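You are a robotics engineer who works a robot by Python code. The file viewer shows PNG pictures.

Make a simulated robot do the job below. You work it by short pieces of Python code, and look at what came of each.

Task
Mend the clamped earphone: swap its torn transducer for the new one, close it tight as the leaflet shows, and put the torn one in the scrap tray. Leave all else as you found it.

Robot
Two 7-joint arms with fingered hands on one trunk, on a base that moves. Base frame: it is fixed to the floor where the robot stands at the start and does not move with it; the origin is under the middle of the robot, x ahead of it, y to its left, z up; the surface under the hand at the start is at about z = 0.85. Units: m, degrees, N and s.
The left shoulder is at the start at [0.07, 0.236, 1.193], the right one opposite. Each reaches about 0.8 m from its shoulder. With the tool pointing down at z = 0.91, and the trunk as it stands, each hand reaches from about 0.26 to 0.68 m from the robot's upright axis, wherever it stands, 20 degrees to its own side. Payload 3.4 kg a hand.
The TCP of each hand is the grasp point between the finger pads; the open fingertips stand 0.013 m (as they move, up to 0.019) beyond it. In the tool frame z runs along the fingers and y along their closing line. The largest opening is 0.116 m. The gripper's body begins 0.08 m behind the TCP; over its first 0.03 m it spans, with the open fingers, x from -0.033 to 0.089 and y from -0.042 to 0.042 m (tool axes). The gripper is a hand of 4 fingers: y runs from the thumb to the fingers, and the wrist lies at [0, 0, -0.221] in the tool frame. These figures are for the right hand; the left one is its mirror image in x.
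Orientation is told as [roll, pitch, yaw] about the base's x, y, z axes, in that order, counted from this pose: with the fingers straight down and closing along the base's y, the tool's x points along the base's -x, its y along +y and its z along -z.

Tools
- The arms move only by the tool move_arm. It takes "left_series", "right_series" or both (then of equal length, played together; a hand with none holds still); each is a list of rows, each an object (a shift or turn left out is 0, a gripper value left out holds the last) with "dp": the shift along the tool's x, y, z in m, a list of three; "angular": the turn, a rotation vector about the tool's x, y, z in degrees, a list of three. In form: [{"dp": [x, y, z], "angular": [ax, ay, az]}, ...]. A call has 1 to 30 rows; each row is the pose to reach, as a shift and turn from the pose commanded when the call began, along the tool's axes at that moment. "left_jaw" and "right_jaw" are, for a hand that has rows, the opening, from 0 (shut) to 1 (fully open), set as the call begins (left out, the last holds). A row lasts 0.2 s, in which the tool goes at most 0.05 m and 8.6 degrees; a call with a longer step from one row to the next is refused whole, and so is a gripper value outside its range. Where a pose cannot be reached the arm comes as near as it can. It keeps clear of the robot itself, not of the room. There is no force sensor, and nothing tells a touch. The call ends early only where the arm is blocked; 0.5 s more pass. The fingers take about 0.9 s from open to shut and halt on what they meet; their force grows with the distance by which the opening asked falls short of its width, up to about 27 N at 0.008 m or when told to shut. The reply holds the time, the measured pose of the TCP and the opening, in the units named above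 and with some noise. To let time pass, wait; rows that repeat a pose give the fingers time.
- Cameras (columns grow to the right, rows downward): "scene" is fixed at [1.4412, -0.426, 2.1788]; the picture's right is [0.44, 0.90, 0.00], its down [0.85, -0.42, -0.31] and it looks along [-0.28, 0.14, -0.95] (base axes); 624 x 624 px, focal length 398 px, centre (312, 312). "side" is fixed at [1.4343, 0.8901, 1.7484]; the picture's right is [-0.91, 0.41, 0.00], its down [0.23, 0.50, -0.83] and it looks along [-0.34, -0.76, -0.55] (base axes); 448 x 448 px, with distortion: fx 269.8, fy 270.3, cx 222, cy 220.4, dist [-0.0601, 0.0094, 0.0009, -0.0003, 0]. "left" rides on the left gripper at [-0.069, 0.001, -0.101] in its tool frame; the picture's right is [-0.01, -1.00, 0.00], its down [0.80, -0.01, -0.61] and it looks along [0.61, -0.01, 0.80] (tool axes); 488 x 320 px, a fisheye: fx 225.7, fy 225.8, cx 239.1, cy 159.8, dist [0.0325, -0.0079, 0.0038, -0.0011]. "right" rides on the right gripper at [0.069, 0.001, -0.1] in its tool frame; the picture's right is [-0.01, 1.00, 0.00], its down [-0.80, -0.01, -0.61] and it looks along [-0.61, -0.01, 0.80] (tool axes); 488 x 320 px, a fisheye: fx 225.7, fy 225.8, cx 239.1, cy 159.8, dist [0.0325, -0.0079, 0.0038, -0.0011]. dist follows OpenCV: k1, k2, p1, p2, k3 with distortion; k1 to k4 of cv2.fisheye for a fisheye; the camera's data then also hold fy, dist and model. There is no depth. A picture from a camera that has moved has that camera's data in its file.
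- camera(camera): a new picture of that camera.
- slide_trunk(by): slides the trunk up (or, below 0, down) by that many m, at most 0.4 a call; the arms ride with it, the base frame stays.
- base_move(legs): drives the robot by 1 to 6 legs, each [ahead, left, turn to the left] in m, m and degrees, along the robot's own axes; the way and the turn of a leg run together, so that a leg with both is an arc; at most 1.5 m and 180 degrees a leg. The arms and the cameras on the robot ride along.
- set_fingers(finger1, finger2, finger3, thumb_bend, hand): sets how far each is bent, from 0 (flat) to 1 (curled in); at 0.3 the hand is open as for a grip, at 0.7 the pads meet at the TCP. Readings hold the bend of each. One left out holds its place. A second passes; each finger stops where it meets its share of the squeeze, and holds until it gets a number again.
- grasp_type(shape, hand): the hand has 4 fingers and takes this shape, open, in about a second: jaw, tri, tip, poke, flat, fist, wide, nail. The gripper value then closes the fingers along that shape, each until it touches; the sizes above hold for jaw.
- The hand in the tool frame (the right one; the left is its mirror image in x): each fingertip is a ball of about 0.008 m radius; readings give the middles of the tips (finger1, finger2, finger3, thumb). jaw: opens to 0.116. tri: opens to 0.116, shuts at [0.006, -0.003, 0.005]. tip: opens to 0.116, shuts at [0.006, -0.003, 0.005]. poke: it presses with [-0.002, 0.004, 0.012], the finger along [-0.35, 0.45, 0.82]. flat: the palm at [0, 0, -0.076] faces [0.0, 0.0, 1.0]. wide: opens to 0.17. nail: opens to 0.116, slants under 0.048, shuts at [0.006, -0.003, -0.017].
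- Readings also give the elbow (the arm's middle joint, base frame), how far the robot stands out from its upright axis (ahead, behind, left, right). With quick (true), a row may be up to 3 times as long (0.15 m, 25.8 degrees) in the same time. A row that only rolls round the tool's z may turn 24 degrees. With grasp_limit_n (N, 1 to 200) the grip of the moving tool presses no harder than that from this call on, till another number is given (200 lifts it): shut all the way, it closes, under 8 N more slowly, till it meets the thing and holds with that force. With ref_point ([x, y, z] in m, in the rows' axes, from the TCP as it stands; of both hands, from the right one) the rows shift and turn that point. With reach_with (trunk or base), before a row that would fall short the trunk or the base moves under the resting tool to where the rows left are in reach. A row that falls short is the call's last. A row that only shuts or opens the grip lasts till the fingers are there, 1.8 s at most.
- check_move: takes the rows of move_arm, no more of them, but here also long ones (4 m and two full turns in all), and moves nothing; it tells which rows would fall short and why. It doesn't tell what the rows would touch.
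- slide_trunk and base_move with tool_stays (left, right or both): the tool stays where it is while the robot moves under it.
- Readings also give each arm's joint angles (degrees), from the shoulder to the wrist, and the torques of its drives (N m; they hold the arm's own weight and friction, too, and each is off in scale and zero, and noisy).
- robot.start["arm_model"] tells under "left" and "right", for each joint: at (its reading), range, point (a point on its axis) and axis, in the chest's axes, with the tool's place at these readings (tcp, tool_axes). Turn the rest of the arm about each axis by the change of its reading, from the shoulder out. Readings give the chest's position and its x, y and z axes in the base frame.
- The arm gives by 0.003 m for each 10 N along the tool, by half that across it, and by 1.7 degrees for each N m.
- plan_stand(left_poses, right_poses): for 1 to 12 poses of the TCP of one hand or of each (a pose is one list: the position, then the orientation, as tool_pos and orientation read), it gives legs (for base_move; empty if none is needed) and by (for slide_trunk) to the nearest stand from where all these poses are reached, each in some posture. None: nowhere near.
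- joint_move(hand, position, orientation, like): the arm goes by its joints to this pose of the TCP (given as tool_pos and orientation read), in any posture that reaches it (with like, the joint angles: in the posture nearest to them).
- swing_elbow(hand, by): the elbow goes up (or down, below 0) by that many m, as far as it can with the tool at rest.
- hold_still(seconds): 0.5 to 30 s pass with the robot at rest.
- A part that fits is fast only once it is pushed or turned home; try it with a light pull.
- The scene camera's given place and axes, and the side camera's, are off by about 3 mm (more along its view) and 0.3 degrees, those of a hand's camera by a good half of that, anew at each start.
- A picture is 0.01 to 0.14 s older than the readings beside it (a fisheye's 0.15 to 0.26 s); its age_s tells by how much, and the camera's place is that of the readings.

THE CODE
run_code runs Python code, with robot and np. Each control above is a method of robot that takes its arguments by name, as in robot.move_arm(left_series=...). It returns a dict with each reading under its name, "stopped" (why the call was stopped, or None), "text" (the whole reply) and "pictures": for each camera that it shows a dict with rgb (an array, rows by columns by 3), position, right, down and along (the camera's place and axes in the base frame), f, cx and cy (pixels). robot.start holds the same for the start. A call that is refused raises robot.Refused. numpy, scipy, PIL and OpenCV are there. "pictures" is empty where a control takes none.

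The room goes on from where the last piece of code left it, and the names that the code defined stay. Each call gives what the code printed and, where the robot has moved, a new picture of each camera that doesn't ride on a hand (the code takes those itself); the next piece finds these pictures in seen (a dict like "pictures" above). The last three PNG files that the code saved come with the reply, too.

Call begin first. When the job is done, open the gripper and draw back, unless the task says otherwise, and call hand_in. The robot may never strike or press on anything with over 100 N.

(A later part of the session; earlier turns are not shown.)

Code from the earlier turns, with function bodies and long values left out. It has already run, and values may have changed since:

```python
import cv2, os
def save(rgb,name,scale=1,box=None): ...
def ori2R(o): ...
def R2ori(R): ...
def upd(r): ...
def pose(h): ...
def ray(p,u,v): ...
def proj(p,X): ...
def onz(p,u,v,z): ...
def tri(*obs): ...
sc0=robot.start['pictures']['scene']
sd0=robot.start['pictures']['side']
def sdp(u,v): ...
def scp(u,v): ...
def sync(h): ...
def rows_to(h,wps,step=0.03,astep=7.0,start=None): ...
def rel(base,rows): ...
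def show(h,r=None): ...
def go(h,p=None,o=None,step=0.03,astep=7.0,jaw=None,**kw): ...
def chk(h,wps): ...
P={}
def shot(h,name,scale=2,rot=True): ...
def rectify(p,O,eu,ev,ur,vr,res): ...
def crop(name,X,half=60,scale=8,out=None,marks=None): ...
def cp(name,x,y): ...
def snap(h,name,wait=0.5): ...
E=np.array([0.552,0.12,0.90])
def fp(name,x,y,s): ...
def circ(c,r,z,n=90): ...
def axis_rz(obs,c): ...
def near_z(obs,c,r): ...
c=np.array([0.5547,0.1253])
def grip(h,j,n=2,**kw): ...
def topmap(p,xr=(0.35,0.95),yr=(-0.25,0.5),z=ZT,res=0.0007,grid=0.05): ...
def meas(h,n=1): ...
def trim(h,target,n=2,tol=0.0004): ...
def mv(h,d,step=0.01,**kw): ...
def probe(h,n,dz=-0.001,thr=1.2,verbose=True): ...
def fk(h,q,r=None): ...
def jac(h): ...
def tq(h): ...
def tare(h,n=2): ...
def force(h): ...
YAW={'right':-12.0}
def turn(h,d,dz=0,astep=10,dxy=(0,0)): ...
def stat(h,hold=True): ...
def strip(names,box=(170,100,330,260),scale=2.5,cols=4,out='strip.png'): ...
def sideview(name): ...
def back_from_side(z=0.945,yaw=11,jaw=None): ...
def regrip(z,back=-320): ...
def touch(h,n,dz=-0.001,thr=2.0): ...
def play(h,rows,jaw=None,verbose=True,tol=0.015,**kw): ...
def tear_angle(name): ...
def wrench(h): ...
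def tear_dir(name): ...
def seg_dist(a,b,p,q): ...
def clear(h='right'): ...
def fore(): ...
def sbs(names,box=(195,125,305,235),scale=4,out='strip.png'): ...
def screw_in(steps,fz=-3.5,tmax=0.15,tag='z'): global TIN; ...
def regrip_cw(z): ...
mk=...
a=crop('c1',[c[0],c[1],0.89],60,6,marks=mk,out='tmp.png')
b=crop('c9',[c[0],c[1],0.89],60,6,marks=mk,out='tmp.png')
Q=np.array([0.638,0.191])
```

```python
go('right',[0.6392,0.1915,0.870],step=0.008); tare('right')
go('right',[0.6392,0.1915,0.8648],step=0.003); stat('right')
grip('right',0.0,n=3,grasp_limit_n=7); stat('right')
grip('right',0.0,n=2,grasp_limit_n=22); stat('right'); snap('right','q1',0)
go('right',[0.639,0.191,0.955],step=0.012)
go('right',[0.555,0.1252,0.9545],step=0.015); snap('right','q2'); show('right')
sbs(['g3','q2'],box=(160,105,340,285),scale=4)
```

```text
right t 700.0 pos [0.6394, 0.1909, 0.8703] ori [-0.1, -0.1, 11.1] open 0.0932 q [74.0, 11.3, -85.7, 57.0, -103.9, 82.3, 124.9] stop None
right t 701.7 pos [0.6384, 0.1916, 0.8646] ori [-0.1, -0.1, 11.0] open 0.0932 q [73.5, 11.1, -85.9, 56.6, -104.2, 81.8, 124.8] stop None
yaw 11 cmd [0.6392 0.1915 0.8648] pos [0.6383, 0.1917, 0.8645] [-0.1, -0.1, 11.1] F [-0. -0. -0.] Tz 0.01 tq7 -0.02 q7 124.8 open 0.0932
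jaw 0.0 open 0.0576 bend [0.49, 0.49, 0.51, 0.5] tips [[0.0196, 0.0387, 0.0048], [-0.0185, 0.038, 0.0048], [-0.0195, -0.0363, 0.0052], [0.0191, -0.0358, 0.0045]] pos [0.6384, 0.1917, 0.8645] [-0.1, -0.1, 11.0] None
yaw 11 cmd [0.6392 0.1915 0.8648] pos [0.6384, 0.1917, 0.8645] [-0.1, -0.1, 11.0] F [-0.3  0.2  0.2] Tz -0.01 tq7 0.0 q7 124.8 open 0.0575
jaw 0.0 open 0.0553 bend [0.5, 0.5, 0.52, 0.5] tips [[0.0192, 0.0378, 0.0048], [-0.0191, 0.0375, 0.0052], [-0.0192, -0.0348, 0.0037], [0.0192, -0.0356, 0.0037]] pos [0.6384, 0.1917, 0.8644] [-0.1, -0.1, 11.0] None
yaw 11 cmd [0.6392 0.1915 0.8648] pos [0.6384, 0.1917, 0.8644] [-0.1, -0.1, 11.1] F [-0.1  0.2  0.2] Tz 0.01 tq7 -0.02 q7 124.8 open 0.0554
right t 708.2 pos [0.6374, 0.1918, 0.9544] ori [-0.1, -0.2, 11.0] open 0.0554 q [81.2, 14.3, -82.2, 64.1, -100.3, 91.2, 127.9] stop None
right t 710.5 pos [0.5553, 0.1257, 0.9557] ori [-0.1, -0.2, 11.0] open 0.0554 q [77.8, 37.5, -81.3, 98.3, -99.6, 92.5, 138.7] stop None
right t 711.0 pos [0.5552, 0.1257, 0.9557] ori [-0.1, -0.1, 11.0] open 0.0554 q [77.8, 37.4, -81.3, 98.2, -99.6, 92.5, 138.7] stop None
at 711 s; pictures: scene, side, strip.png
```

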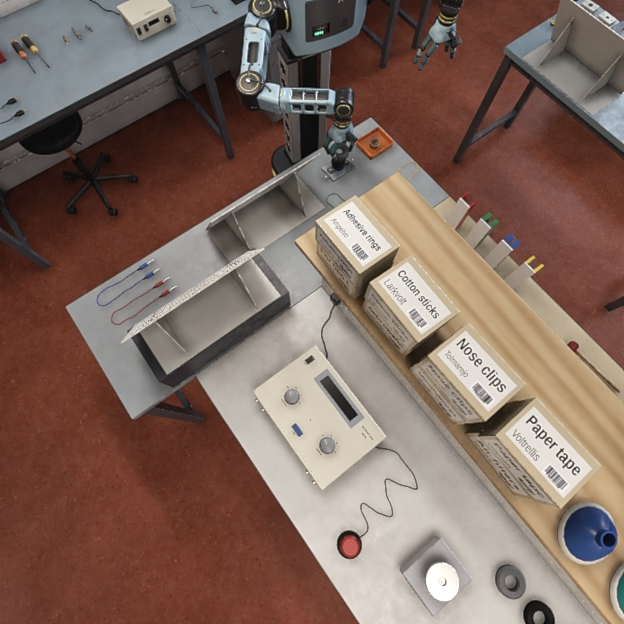

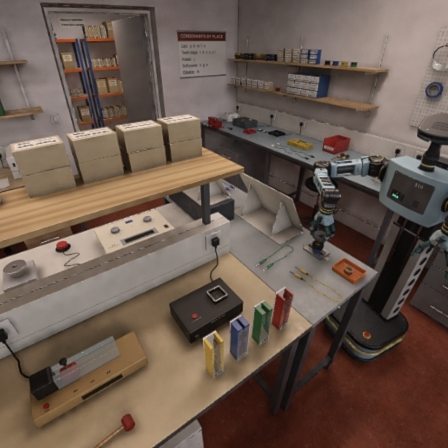

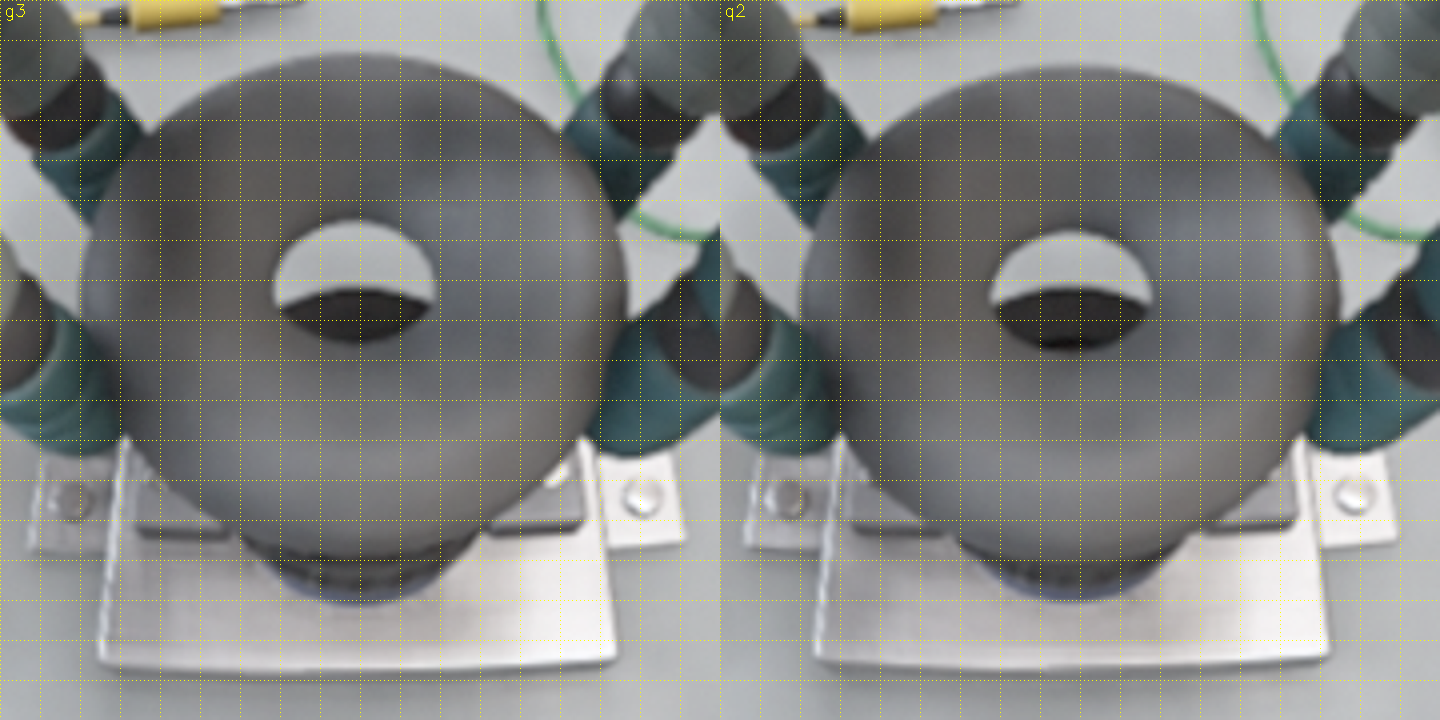

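```python
go('right',[0.5548,0.1253,0.928],step=0.006); tare('right'); snap('right','q3',0)
for i in range(16):
    mv('right',[0,0,-0.0012],verbose=False); f,t=stat('right')
    if f[2]<-6: break
snap('right','q4',0)
sbs(['g1','g2','q4'],box=(160,105,340,285),scale=2.7)
```

```text
right t 712.7 pos [0.5549, 0.1252, 0.9282] ori [0.0, -0.1, 11.1] open 0.0554 q [75.3, 37.0, -82.7, 97.0, -101.9, 89.7, 138.1] stop None
yaw 11 cmd [0.5548 0.1253 0.9268] pos [0.5551, 0.1244, 0.9259] [-0.1, -0.1, 11.1] F [-0.1 -0.   0.2] Tz 0.01 tq7 -0.02 q7 138.1 open 0.0554
yaw 11 cmd [0.5548 0.1253 0.9256] pos [0.5546, 0.1244, 0.9252] [-0.1, -0.1, 11.1] F [-0.   0.1  0.2] Tz 0.01 tq7 -0.02 q7 138.2 open 0.0554
yaw 11 cmd [0.5548 0.1253 0.9244] pos [0.5538, 0.1253, 0.924] [-0.1, -0.1, 11.1] F [-0.  -0.2  0.3] Tz 0.01 tq7 -0.02 q7 138.2 open 0.0554
yaw 11 cmd [0.5548 0.1253 0.9232] pos [0.554, 0.1257, 0.9234] [-0.1, -0.1, 11.1] F [-0.1  0.   0.2] Tz -0.01 tq7 0.0 q7 138.2 open 0.0554
yaw 11 cmd [0.5548 0.1253 0.922 ] pos [0.5541, 0.1251, 0.9218] [-0.1, -0.1, 11.0] F [-0.1  0.1  0.3] Tz 0.02 tq7 -0.03 q7 138.2 open 0.0554
yaw 11 cmd [0.5548 0.1253 0.9208] pos [0.5541, 0.1258, 0.9206] [-0.1, -0.1, 11.1] F [-0.2 -0.1  0.2] Tz -0.0 tq7 -0.01 q7 138.2 open 0.0554
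yaw 11 cmd [0.5548 0.1253 0.9196] pos [0.5539, 0.1264, 0.9194] [-0.1, -0.1, 11.1] F [ 0.1  0.  -0.1] Tz 0.0 tq7 -0.02 q7 138.1 open 0.0554
yaw 11 cmd [0.5548 0.1253 0.9184] pos [0.5545, 0.1261, 0.9204] [-0.1, -0.3, 11.0] F [-0.6  0.4 -2.9] Tz -0.01 tq7 -0.01 q7 138.2 open 0.0554
yaw 11 cmd [0.5548 0.1253 0.9172] pos [0.5547, 0.1261, 0.9204] [-0.1, -0.3, 11.1] F [ 0.6  0.4 -3.4] Tz 0.01 tq7 -0.02 q7 138.1 open 0.0556
yaw 11 cmd [0.5548 0.1253 0.916 ] pos [0.5547, 0.1262, 0.9199] [-0.3, -0.3, 10.9] F [ 1.4  0.6 -7.5] Tz 0.02 tq7 -0.04 q7 138.2 open 0.0556
at 728 s; pictures: scene, side, strip.png
```

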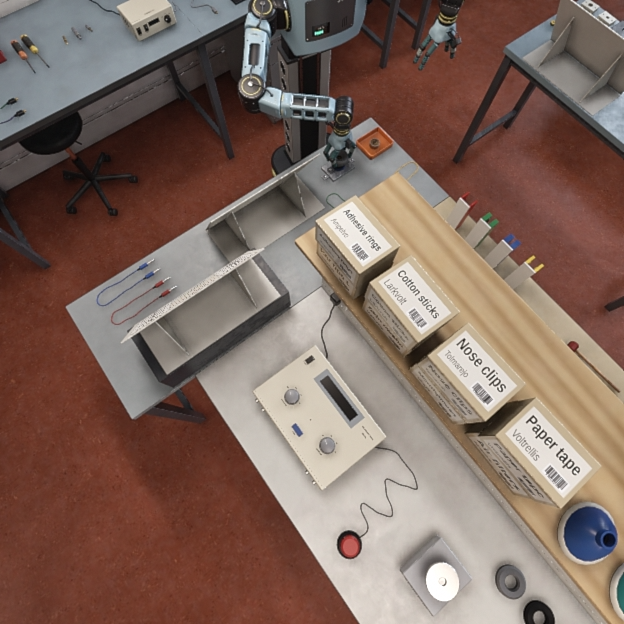

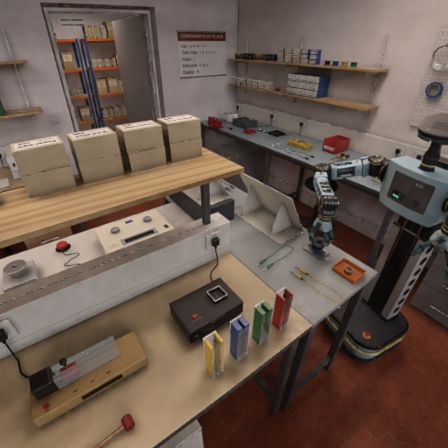

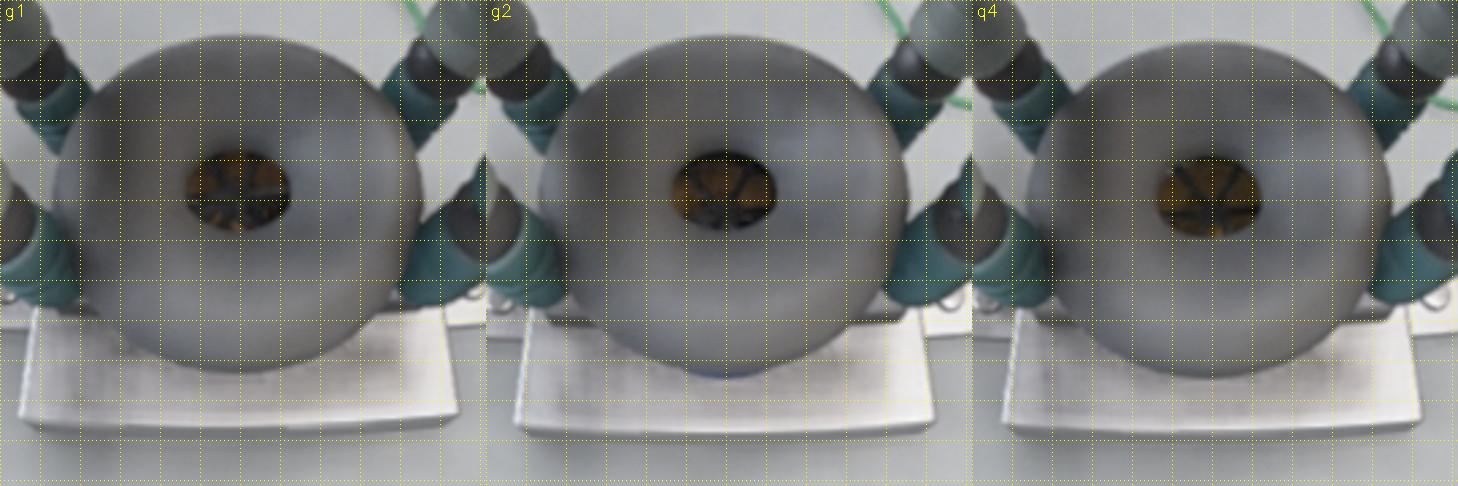

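```python
print(wrench('right'))
for i in range(4):
    mv('right',[0,0,-0.001],verbose=False); f,t=stat('right'); print('    ',wrench('right')[0])
    if f[2]<-13 or pose('right')[0][2]<0.916: break
snap('right','q5',0)
sbs(['g1','q4','q5'],box=(160,105,340,285),scale=2.7)
```

```text
(array([ 2.37,  0.91, -7.57, -0.04,  0.29,  0.02]), array([ 0.03,  0.  , -0.03, -0.  ,  0.  , -0.  ,  0.  ]))
yaw 11 cmd [0.5548 0.1253 0.915 ] pos [0.5541, 0.1256, 0.9192] [-0.2, -0.4, 10.9] F [ 0.4 -0.7 -7.9] Tz 0.0 tq7 -0.02 q7 138.1 open 0.0556
     [ 0.49 -1.2  -7.9   0.19  0.06  0.01]
yaw 11 cmd [0.5548 0.1253 0.914 ] pos [0.554, 0.1256, 0.919] [-0.2, -0.5, 10.9] F [ 0.2 -0.7 -9.9] Tz -0.01 tq7 -0.01 q7 138.2 open 0.0556
     [ 0.86 -0.87 -9.96  0.13  0.24 -0.  ]
yaw 11 cmd [0.5548 0.1253 0.913 ] pos [0.5539, 0.1256, 0.9187] [-0.3, -0.6, 11.1] F [  0.3  -0.5 -12. ] Tz -0.01 tq7 -0.01 q7 138.2 open 0.0554
     [  1.29  -0.59 -12.12   0.16   0.33  -0.  ]
yaw 11 cmd [0.5548 0.1253 0.912 ] pos [0.5544, 0.1252, 0.9185] [-0.4, -0.6, 11.1] F [  0.3   0.  -13.3] Tz -0.01 tq7 -0.01 q7 138.3 open 0.0554
     [  1.35  -0.11 -13.39   0.16   0.34  -0.01]
at 733 s; pictures: scene, side, strip.png
```

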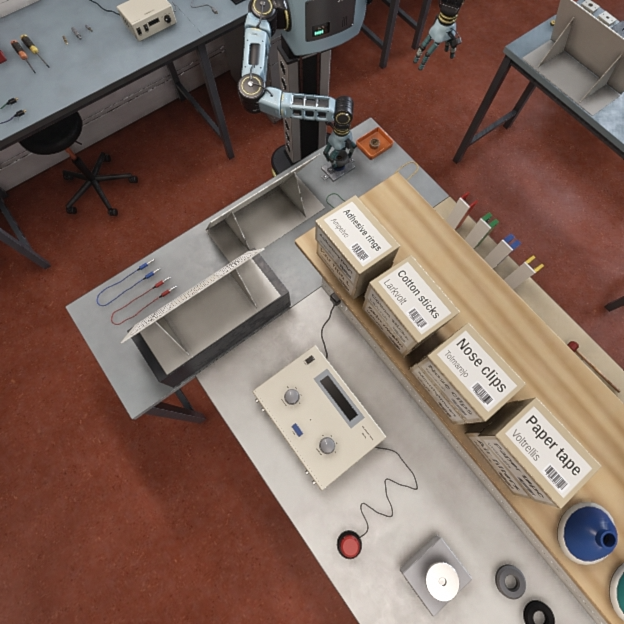

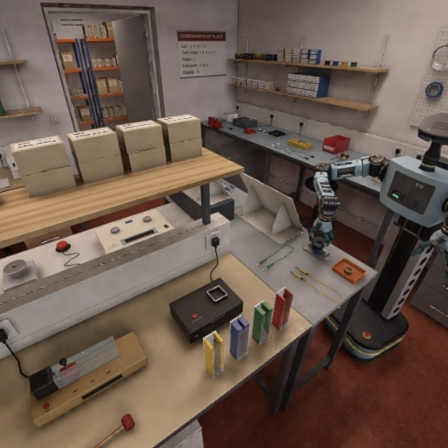

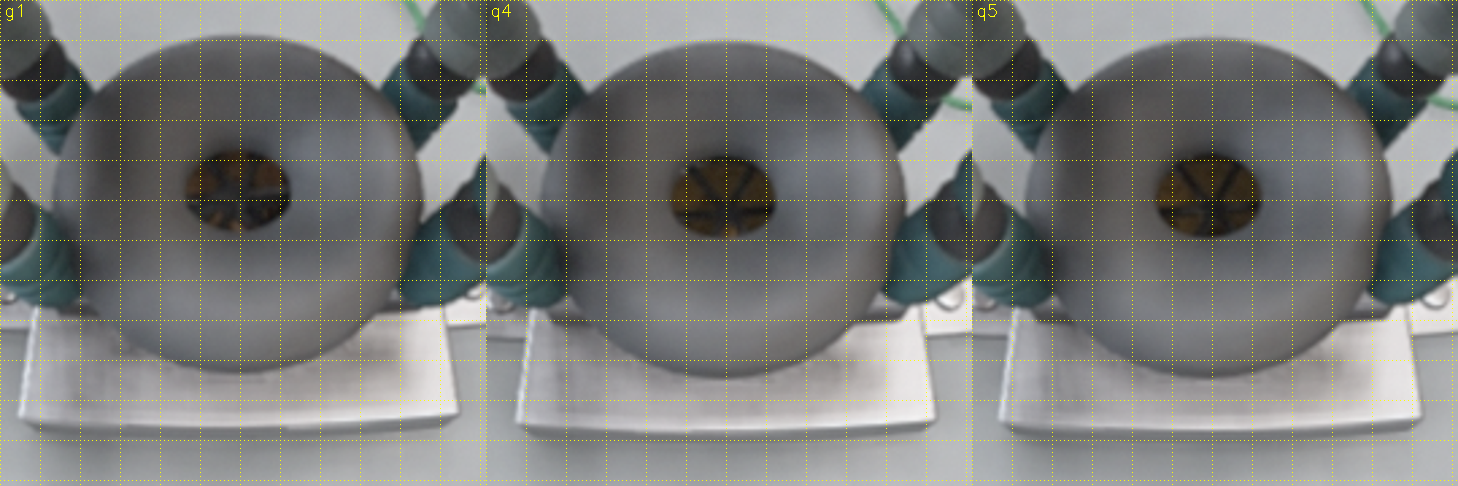

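```python
mv('right',[0,0,0.011],step=0.003,verbose=False)
mv('right',[0.001,-0.0004,0],verbose=False); stat('right')
for i in range(14):
    mv('right',[0,0,-0.001],verbose=False); f,t=stat('right'); print('    ',wrench('right')[0])
    if f[2]<-7: break
snap('right','q6',0)
sbs(['g1','q4','q6'],box=(160,105,340,285),scale=2.7)
```

```text
yaw 11 cmd [0.5558 0.1249 0.923 ] pos [0.555, 0.1239, 0.9226] [-0.1, 0.0, 10.9] F [ 0.  -0.2  0.1] Tz -0.03 tq7 0.01 q7 138.0 open 0.0554
yaw 11 cmd [0.5558 0.1249 0.922 ] pos [0.554, 0.1251, 0.9211] [-0.1, 0.0, 10.9] F [-0.1 -0.   0.2] Tz -0.0 tq7 -0.01 q7 138.0 open 0.0554
     [-0.64 -0.35  0.23  0.07 -0.14 -0.  ]
yaw 11 cmd [0.5558 0.1249 0.921 ] pos [0.5551, 0.1245, 0.9201] [-0.1, 0.0, 10.9] F [0.2 0.1 0.1] Tz -0.01 tq7 -0.01 q7 137.9 open 0.0554
     [ 0.04 -0.09  0.15  0.05 -0.02 -0.  ]
yaw 11 cmd [0.5558 0.1249 0.92  ] pos [0.5566, 0.1246, 0.9207] [-0.1, 0.0, 10.9] F [-0.1 -0.2  0.4] Tz -0.02 tq7 0.0 q7 137.9 open 0.0554
     [-0.69 -0.57  0.43  0.11 -0.14 -0.01]
yaw 11 cmd [0.5558 0.1249 0.919 ] pos [0.5554, 0.1237, 0.919] [-0.1, 0.0, 10.9] F [-0.2  0.2  0.3] Tz 0.01 tq7 -0.02 q7 137.8 open 0.0554
     [-0.63  0.14  0.32 -0.04 -0.14  0.  ]
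yaw 11 cmd [0.5558 0.1249 0.918 ] pos [0.5563, 0.1247, 0.918] [-0.1, 0.0, 10.9] F [ 0.  -0.1  0.2] Tz 0.02 tq7 -0.04 q7 137.8 open 0.0554
     [-0.01 -0.24  0.22  0.05 -0.    0.03]
yaw 11 cmd [0.5558 0.1249 0.917 ] pos [0.556, 0.125, 0.9165] [0.0, 0.0, 10.9] F [ 0.1  0.1 -0.1] Tz -0.0 tq7 -0.01 q7 137.7 open 0.0554
     [-0.04  0.34 -0.07 -0.1  -0.06 -0.01]
yaw 11 cmd [0.5558 0.1249 0.916 ] pos [0.5554, 0.1251, 0.9163] [-0.1, 0.0, 10.8] F [-0.1  0.3  0.3] Tz -0.0 tq7 -0.01 q7 137.8 open 0.0554
     [ 0.35  0.92  0.19 -0.2   0.09 -0.01]
yaw 11 cmd [0.5558 0.1249 0.915 ] pos [0.5555, 0.1246, 0.9147] [0.0, 0.0, 10.8] F [ 0.3 -0.3 -0.1] Tz -0.0 tq7 -0.01 q7 137.9 open 0.0554
     [ 0.55 -0.03 -0.12 -0.08  0.04 -0.01]
yaw 11 cmd [0.5558 0.1249 0.914 ] pos [0.5555, 0.1246, 0.9147] [0.0, 0.0, 10.9] F [ 0.3 -0.5 -0.1] Tz -0.0 tq7 -0.01 q7 137.9 open 0.0554
     [ 0.47 -0.27 -0.08 -0.06  0.02 -0.01]
yaw 11 cmd [0.5558 0.1249 0.913 ] pos [0.5556, 0.1253, 0.9126] [-0.1, 0.0, 10.9] F [-0.5  0.3 -0.5] Tz -0.02 tq7 0.01 q7 137.9 open 0.0554
     [-1.43 -0.18 -0.38  0.11 -0.26 -0.02]
yaw 11 cmd [0.5558 0.1249 0.912 ] pos [0.5559, 0.1252, 0.9125] [0.0, 0.1, 10.9] F [ 1.3 -0.2 -0.9] Tz -0.0 tq7 -0.01 q7 137.8 open 0.0554
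     [ 0.75 -0.42 -0.83  0.04 -0.14 -0.01]
yaw 11 cmd [0.5558 0.1249 0.911 ] pos [0.5556, 0.1256, 0.9124] [0.0, 0.0, 10.8] F [ 0.6  0.3 -6. ] Tz -0.01 tq7 0.0 q7 137.8 open 0.0554
     [ 0.99  0.61 -6.01 -0.09  0.1  -0.02]
yaw 11 cmd [0.5558 0.1249 0.91  ] pos [0.5556, 0.1256, 0.9124] [0.0, 0.0, 10.8] F [ 0.5  0.3 -5.8] Tz -0.0 tq7 -0.01 q7 137.8 open 0.0554
     [ 0.49  0.45 -5.77 -0.08 -0.02 -0.01]
yaw 11 cmd [0.5558 0.1249 0.909 ] pos [0.5556, 0.1256, 0.9123] [-0.1, 0.0, 10.8] F [ 0.   1.2 -8.2] Tz -0.02 tq7 0.01 q7 137.8 open 0.0554
     [-0.48  1.   -8.18  0.02 -0.15 -0.02]
at 756 s; pictures: scene, side, strip.png
```

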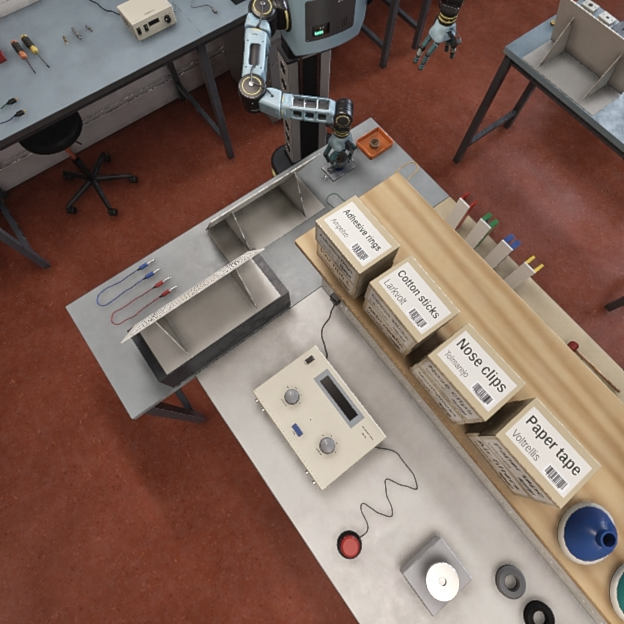

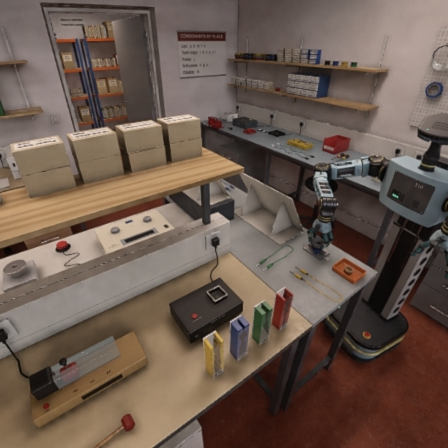

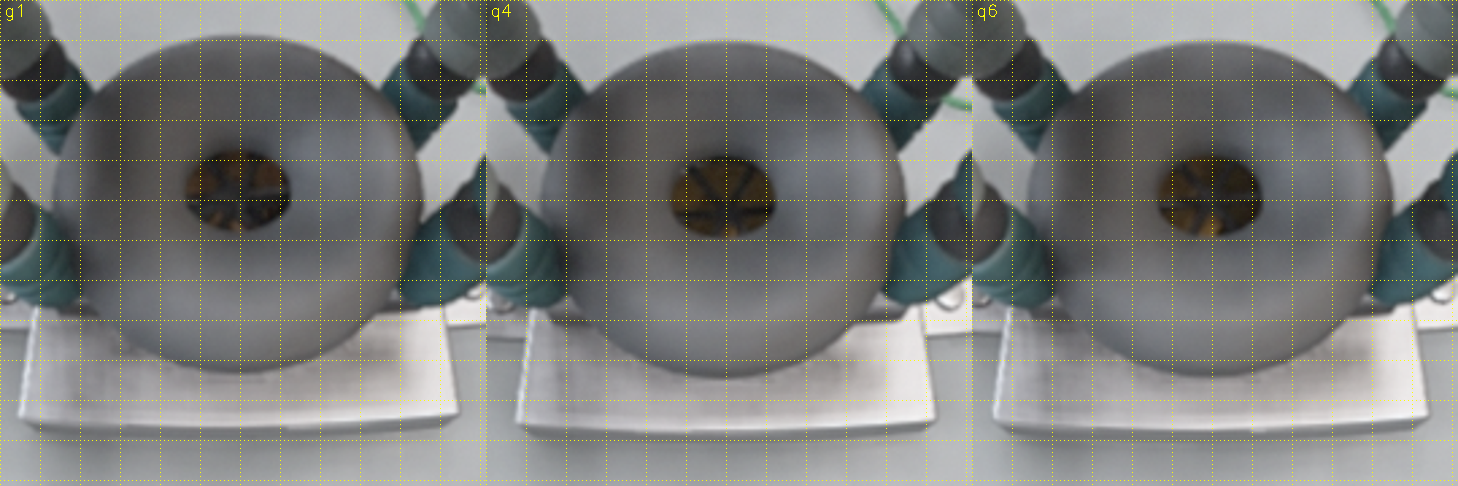

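```python
for i in range(8):
    mv('right',[0,0,-0.001],verbose=False); f,t=stat('right')
    if f[2]<-16.5: break
snap('right','q7',0)
mv('right',[0,0,-f[2]*0.00036],step=0.002,verbose=False); f,t=stat('right')
zz=pose('right')[0][2]
for i in range(7):
    mv('right',[0,0,0.0007],verbose=False); f,t=stat('right')
    if f[2]>3.5: break
snap('right','q8',0)
sbs(['g1','q7','q8'],box=(160,105,340,285),scale=2.7)
```

```text
yaw 11 cmd [0.5558 0.1249 0.908 ] pos [0.5556, 0.1256, 0.9123] [-0.1, -0.1, 10.8] F [  0.    1.5 -10.5] Tz -0.0 tq7 -0.01 q7 137.8 open 0.0554
yaw 11 cmd [0.5558 0.1249 0.907 ] pos [0.5556, 0.1256, 0.9122] [-0.1, -0.1, 10.8] F [  0.1   1.6 -12.6] Tz -0.0 tq7 -0.01 q7 137.8 open 0.0554
yaw 11 cmd [0.5558 0.1249 0.906 ] pos [0.5554, 0.1256, 0.9123] [0.0, -0.1, 10.8] F [  2.4   1.2 -15.1] Tz -0.01 tq7 0.0 q7 137.6 open 0.0554
yaw 11 cmd [0.5558 0.1249 0.905 ] pos [0.5554, 0.1257, 0.9122] [-0.1, -0.1, 10.8] F [  0.6   2.1 -17.2] Tz -0.01 tq7 0.0 q7 137.7 open 0.0554
yaw 11 cmd [0.5558 0.1249 0.9112] pos [0.5555, 0.1255, 0.9128] [0.0, 0.0, 11.0] F [ 0.3 -2.9 -1.1] Tz -0.04 tq7 0.03 q7 137.7 open 0.055
yaw 11 cmd [0.5558 0.1249 0.9119] pos [0.5555, 0.1257, 0.9128] [-0.1, 0.0, 10.9] F [-1.2 -0.1 -1.6] Tz -0.05 tq7 0.03 q7 137.9 open 0.0557
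yaw 11 cmd [0.5558 0.1249 0.9126] pos [0.5556, 0.1249, 0.9123] [0.0, 0.1, 10.9] F [ 0.4 -2.4  1. ] Tz -0.04 tq7 0.03 q7 137.8 open 0.0556
yaw 11 cmd [0.5558 0.1249 0.9133] pos [0.5556, 0.1249, 0.9123] [0.0, 0.1, 10.9] F [ 0.4 -2.5  0.8] Tz -0.04 tq7 0.03 q7 137.8 open 0.0556
yaw 11 cmd [0.5558 0.1249 0.914 ] pos [0.5556, 0.125, 0.9124] [-0.1, 0.0, 10.9] F [-0.4 -0.4  3.9] Tz -0.05 tq7 0.03 q7 138.0 open 0.0555
at 769 s; pictures: scene, side, strip.png
```

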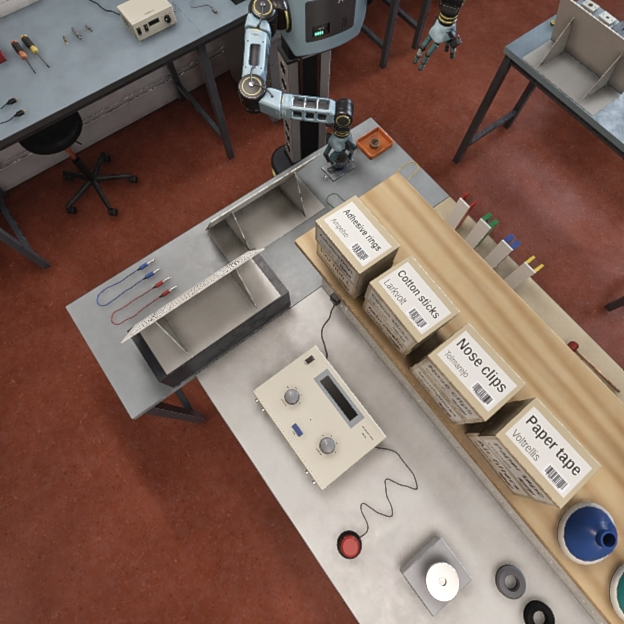

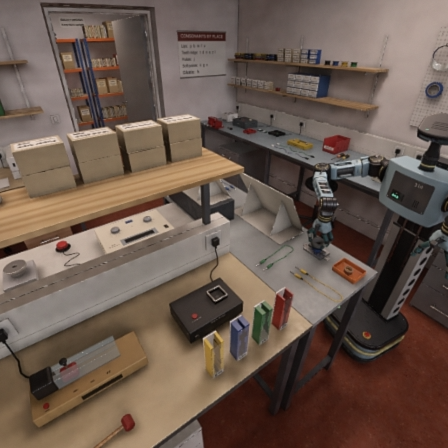

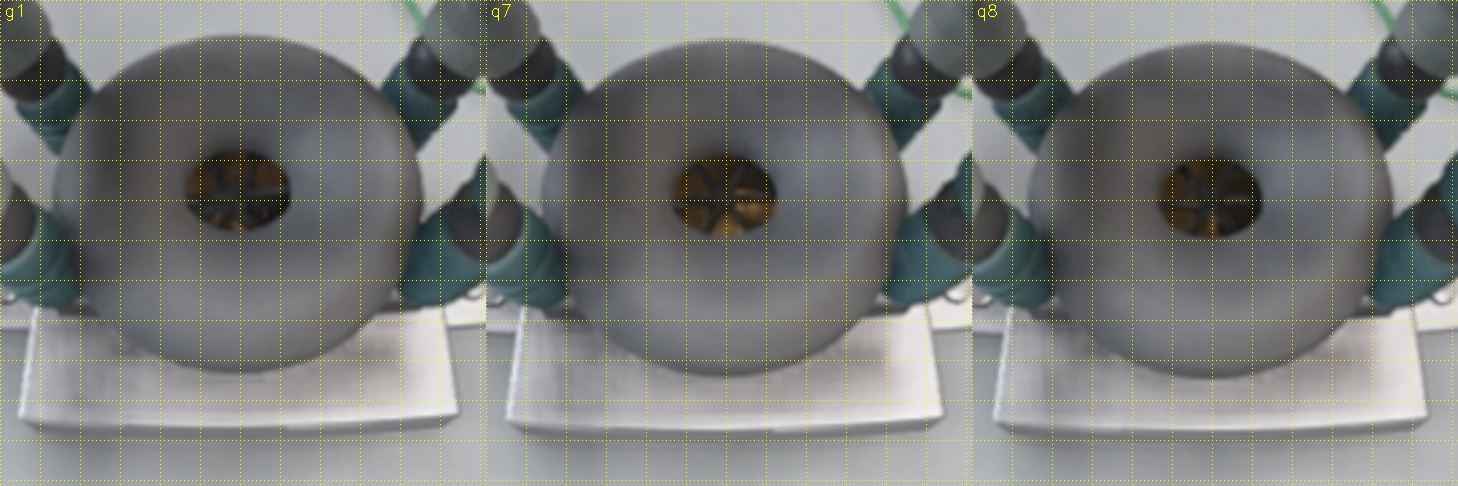

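```python
mv('right',[0,0,-0.005],step=0.002,verbose=False); stat('right')
mv('right',[0,0,0.003],step=0.002,verbose=False); stat('right')
grip('right',0.85,n=3)
go('right',[0.555,0.125,0.96],step=0.012)
go('right',[0.57,0.123,0.96],[0,10,9],jaw=1.0); snap('right','f2')
go('right',[0.50,0.112,0.955],[0,-15,9]); 
go('right',[0.505,0.112,0.905],[0,-35,9]); snap('right','f3')
mk=[(circ(c,0.037,0.91),(255,0,0)),(np.array([[0.5632,0.0853,0.878],[0.5485,0.1648,0.8778]]),(255,0,0))]
a=crop('e3',E,72,5,marks=mk,out='tmp.png'); b=crop('f3',E,72,5,marks=mk,out='tmp.png')
a2=crop('e2',E,72,5,out='tmp.png'); b2=crop('f2',E,72,5,out='tmp.png')
os.remove('tmp.png')
save(np.vstack([np.hstack([a,b]),np.hstack([a2,b2])]),'cmp.png')
```

```text
yaw 11 cmd [0.5558 0.1249 0.909 ] pos [0.5556, 0.1249, 0.912] [0.0, -0.1, 10.9] F [ 0.4 -1.8 -7.5] Tz -0.05 tq7 0.03 q7 137.6 open 0.0555
yaw 11 cmd [0.5558 0.1249 0.912 ] pos [0.5555, 0.1248, 0.9122] [0.0, 0.0, 10.8] F [ 0.7 -2.6 -1.5] Tz -0.01 tq7 -0.01 q7 137.8 open 0.0555
jaw 0.85 open 0.0983 bend [0.35, 0.36, 0.36, 0.36] tips [[0.019, 0.0576, 0.0051], [-0.0187, 0.0569, 0.0052], [-0.0194, -0.0565, 0.0052], [0.0188, -0.0565, 0.0042]] pos [0.5566, 0.1247, 0.9116] [-0.1, 0.0, 10.9] None
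right t 775.8 pos [0.5543, 0.1247, 0.9602] ori [-0.1, 0.0, 10.8] open 0.0983 q [78.9, 37.6, -81.9, 98.4, -98.7, 92.5, 138.8] stop None
right t 776.9 pos [0.5688, 0.1225, 0.9597] ori [-0.1, 10.0, 8.8] open 0.1156 q [80.0, 29.9, -81.9, 82.2, -92.5, 99.1, 132.9] stop None
right t 778.8 pos [0.5, 0.1123, 0.953] ori [-0.2, -15.3, 8.9] open 0.1156 q [74.9, 52.6, -83.6, 127.0, -114.6, 84.7, 155.2] stop None
right t 780.0 pos [0.5042, 0.113, 0.9042] ori [0.1, -35.0, 9.0] open 0.1156 q [65.8, 58.4, -94.1, 135.3, -151.3, 72.0, 168.0] stop None
at 780 s; pictures: scene, side, cmp.png
```

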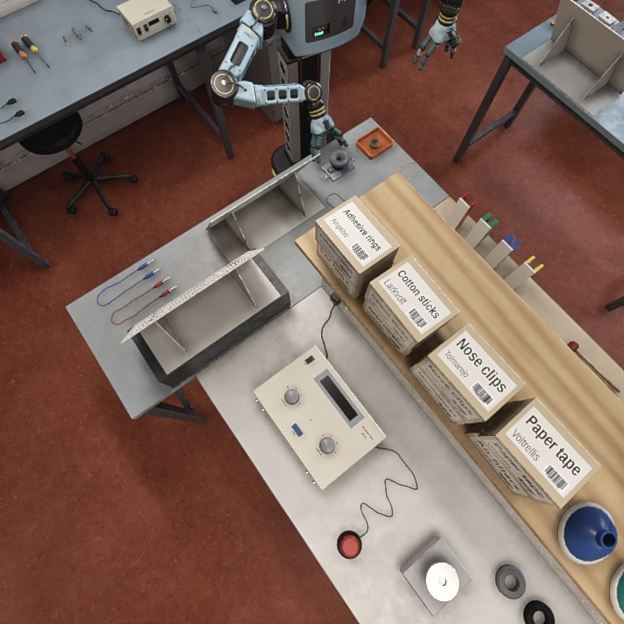

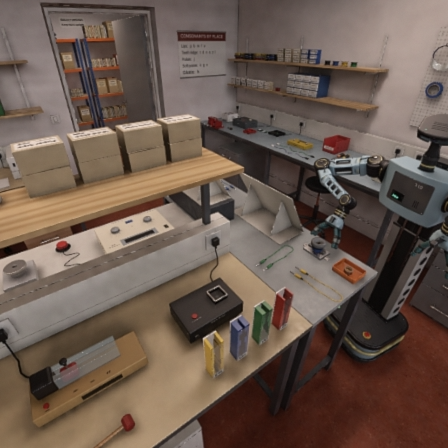

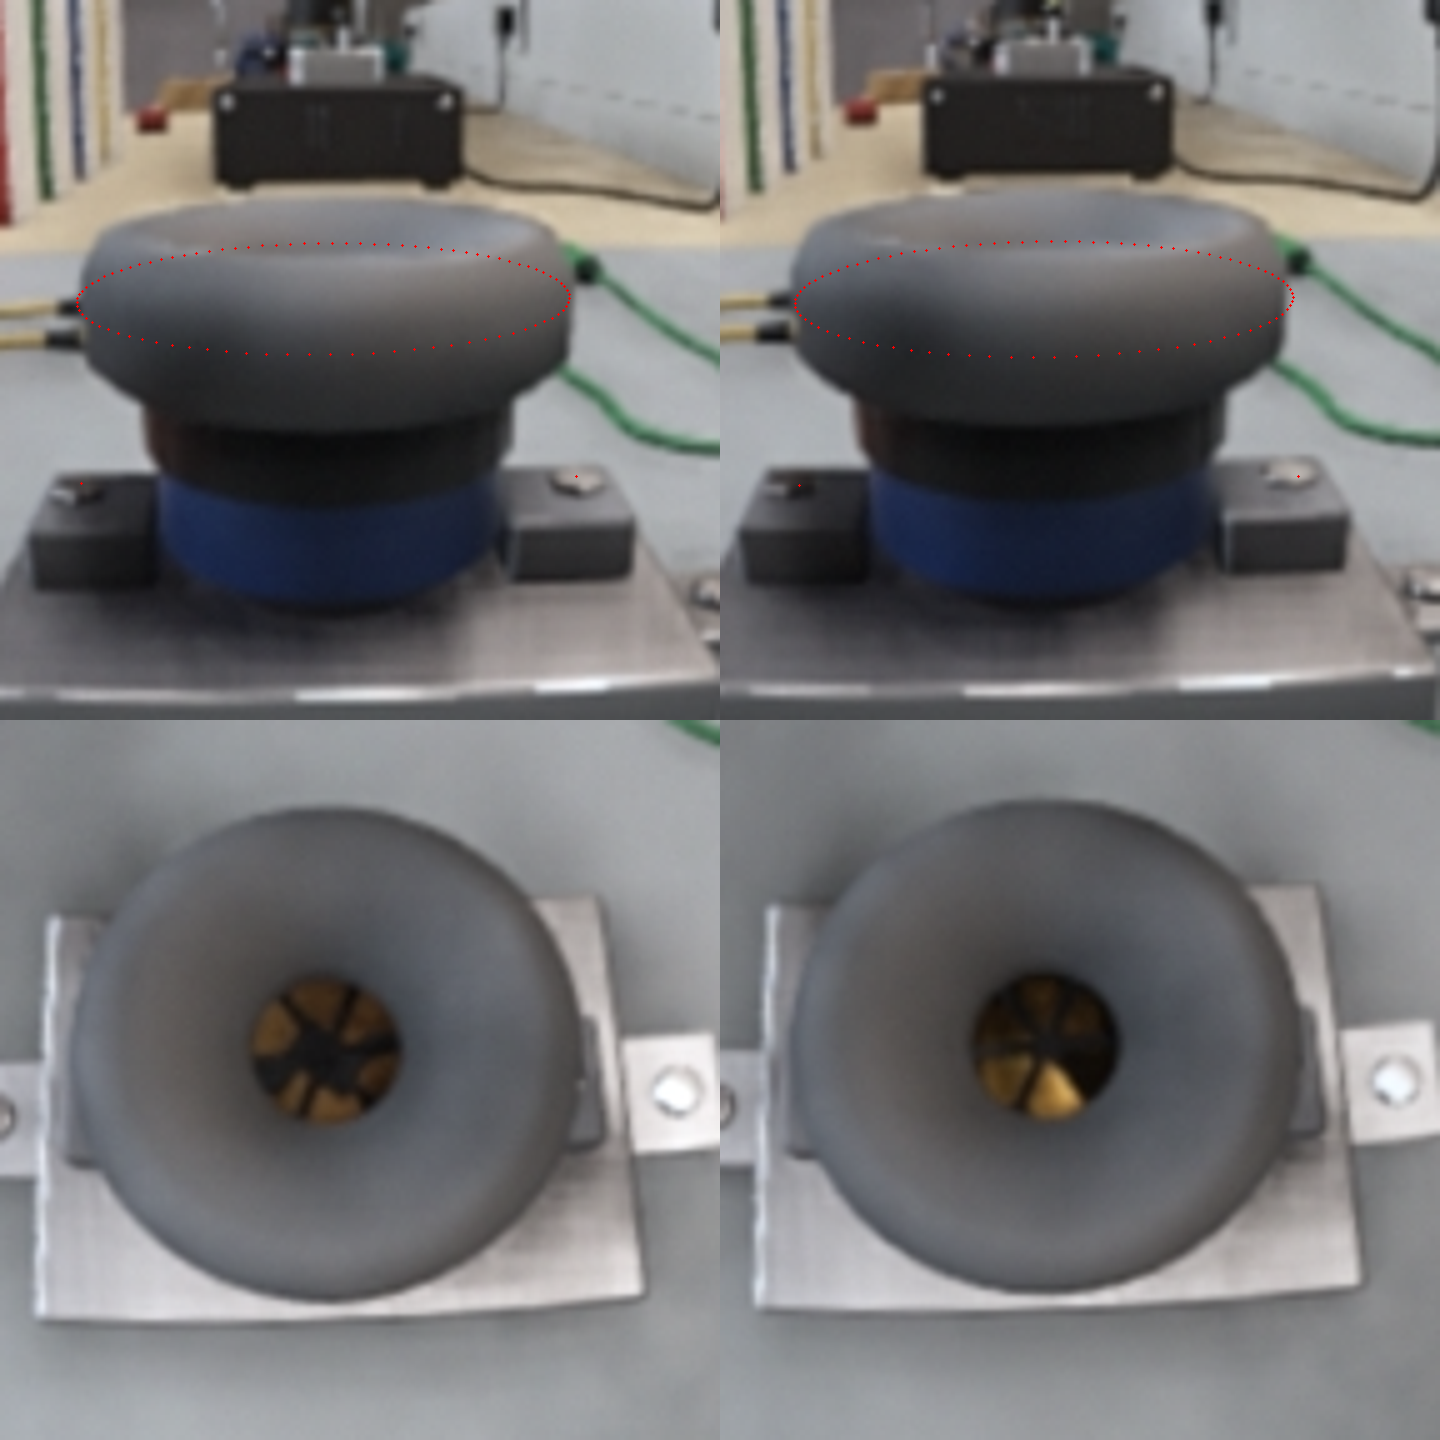

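```python
go('right',[0.49,0.112,0.96],[0,-15,9])
go('right',[0.50,0.13,1.06],[0,0,9])
snap('right','fin'); 
go('right',[0.43,0.10,1.10],[0,0,9])
upd(robot.hold_still(seconds=2))
sc=robot.camera(camera='scene')['pictures']['scene']; sd=robot.camera(camera='side')['pictures']['side']
save(P['fin']['rgb'][::-1,::-1],'fin.png',2.2)
save(np.hstack([sc0['rgb'][100:430,60:450],sc['rgb'][100:430,60:450]]),'cmp.png',1.9)
save(np.hstack([sd0['rgb'][160:330,200:390],sd['rgb'][160:330,200:390]]),'cmp2.png',3.8)
```

```text
right t 781.6 pos [0.4899, 0.1101, 0.9605] ori [0.1, -15.2, 9.0] open 0.1156 q [76.3, 53.9, -83.4, 129.4, -113.0, 85.3, 156.1] stop None
right t 783.1 pos [0.4994, 0.1295, 1.061] ori [0.0, 0.2, 9.1] open 0.1156 q [86.8, 40.7, -74.3, 110.7, -87.5, 103.6, 150.7] stop None
right t 784.8 pos [0.4294, 0.0994, 1.1003] ori [0.0, 0.0, 9.0] open 0.1156 q [98.3, 52.7, -77.5, 126.6, -74.5, 102.1, 156.9] stop None
at 787 s; pictures: scene, side, fin.png, cmp.png, cmp2.png
```

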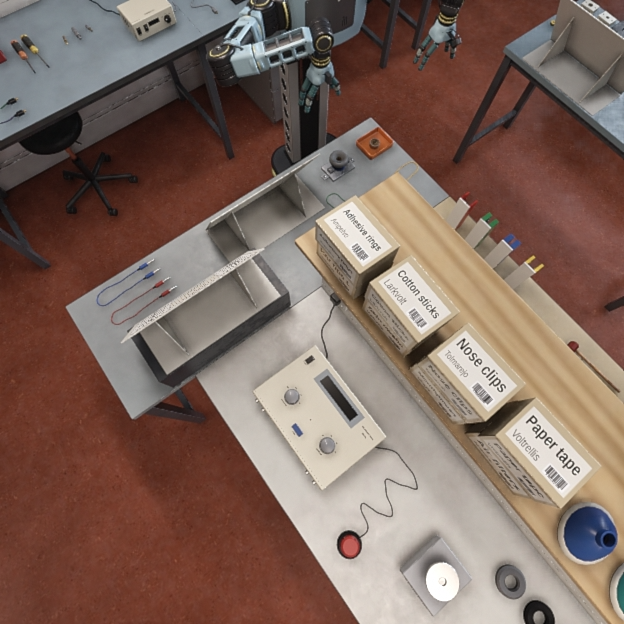

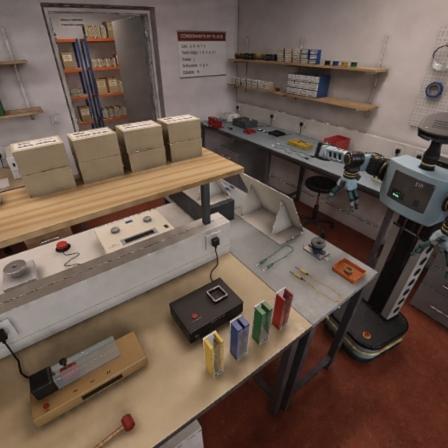

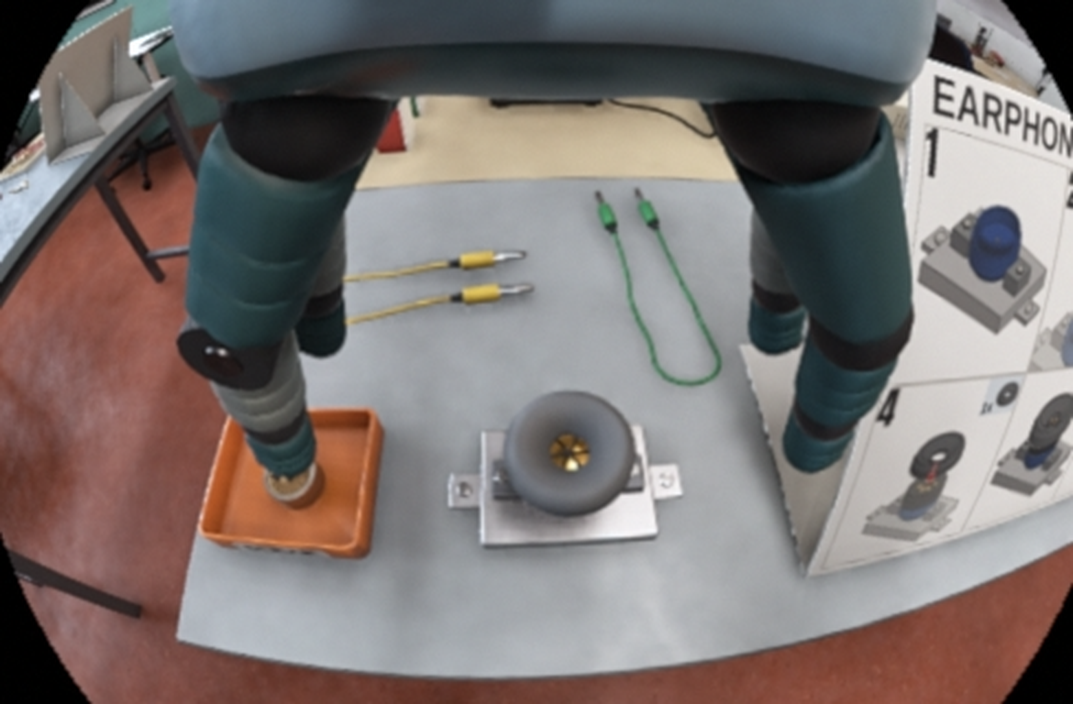

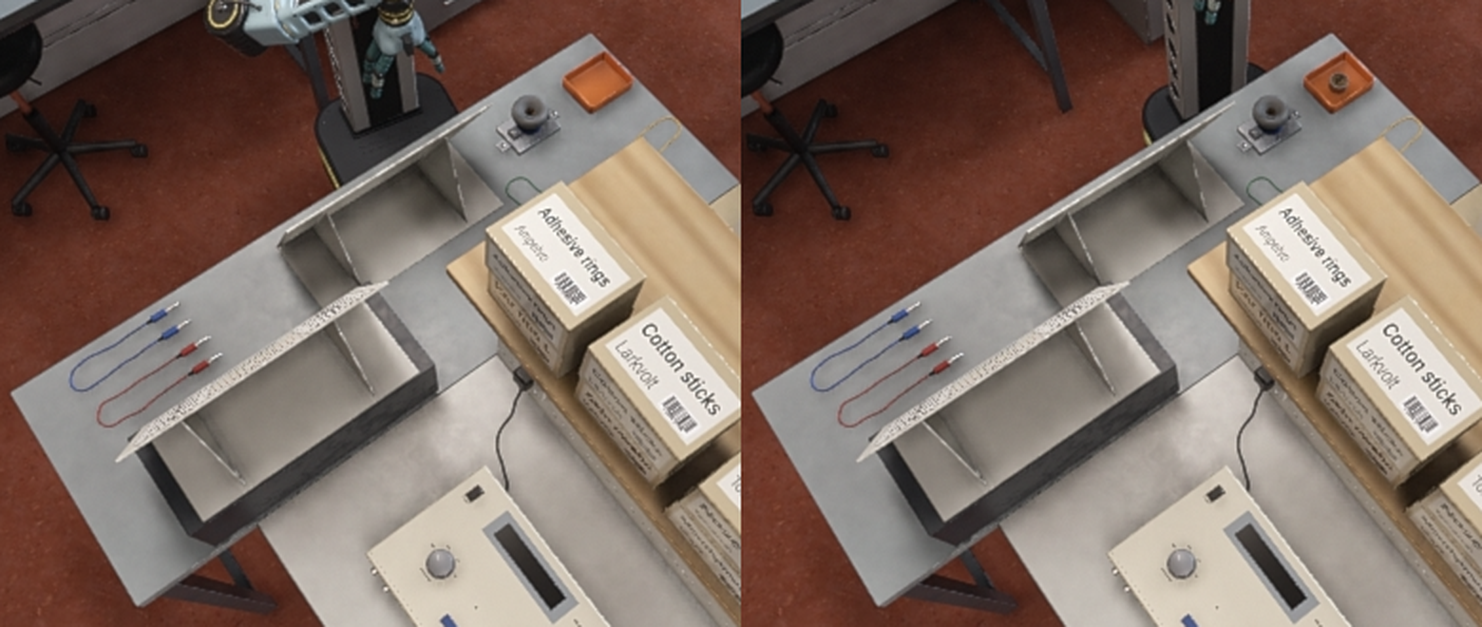

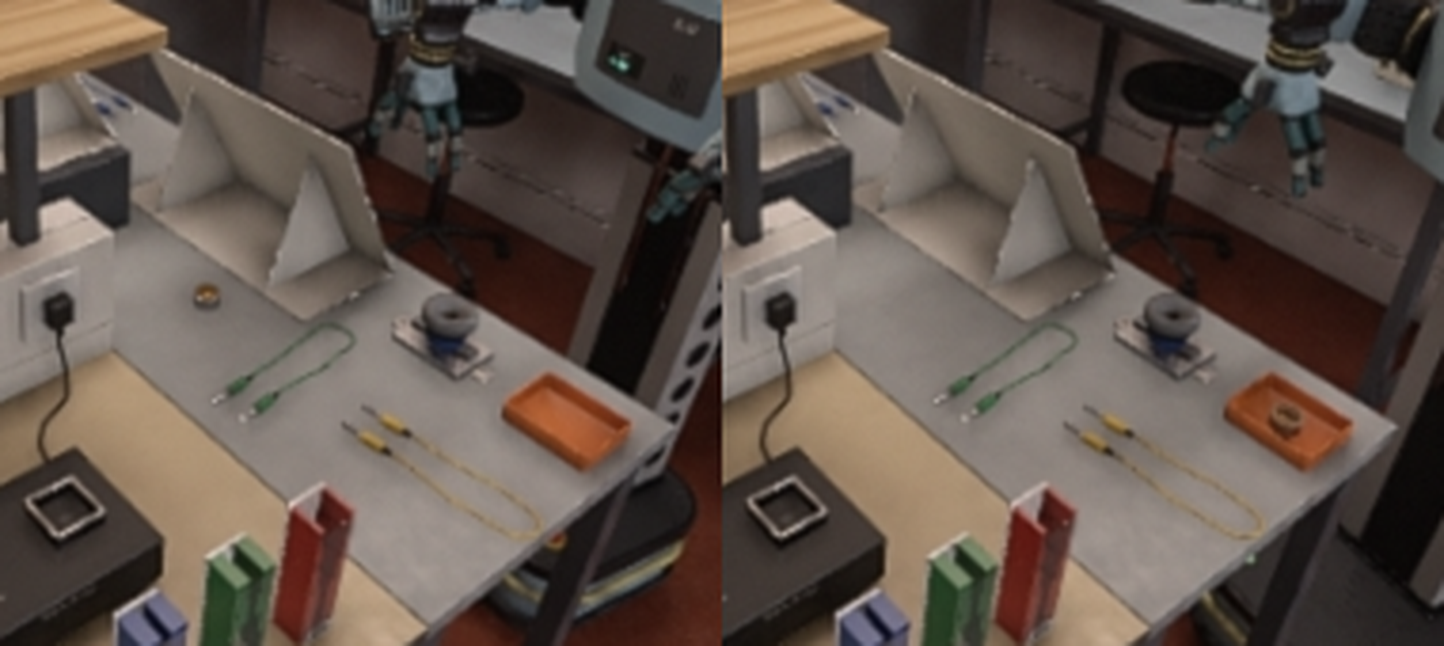

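Request:
hand_in()

```text
Handed in.
```

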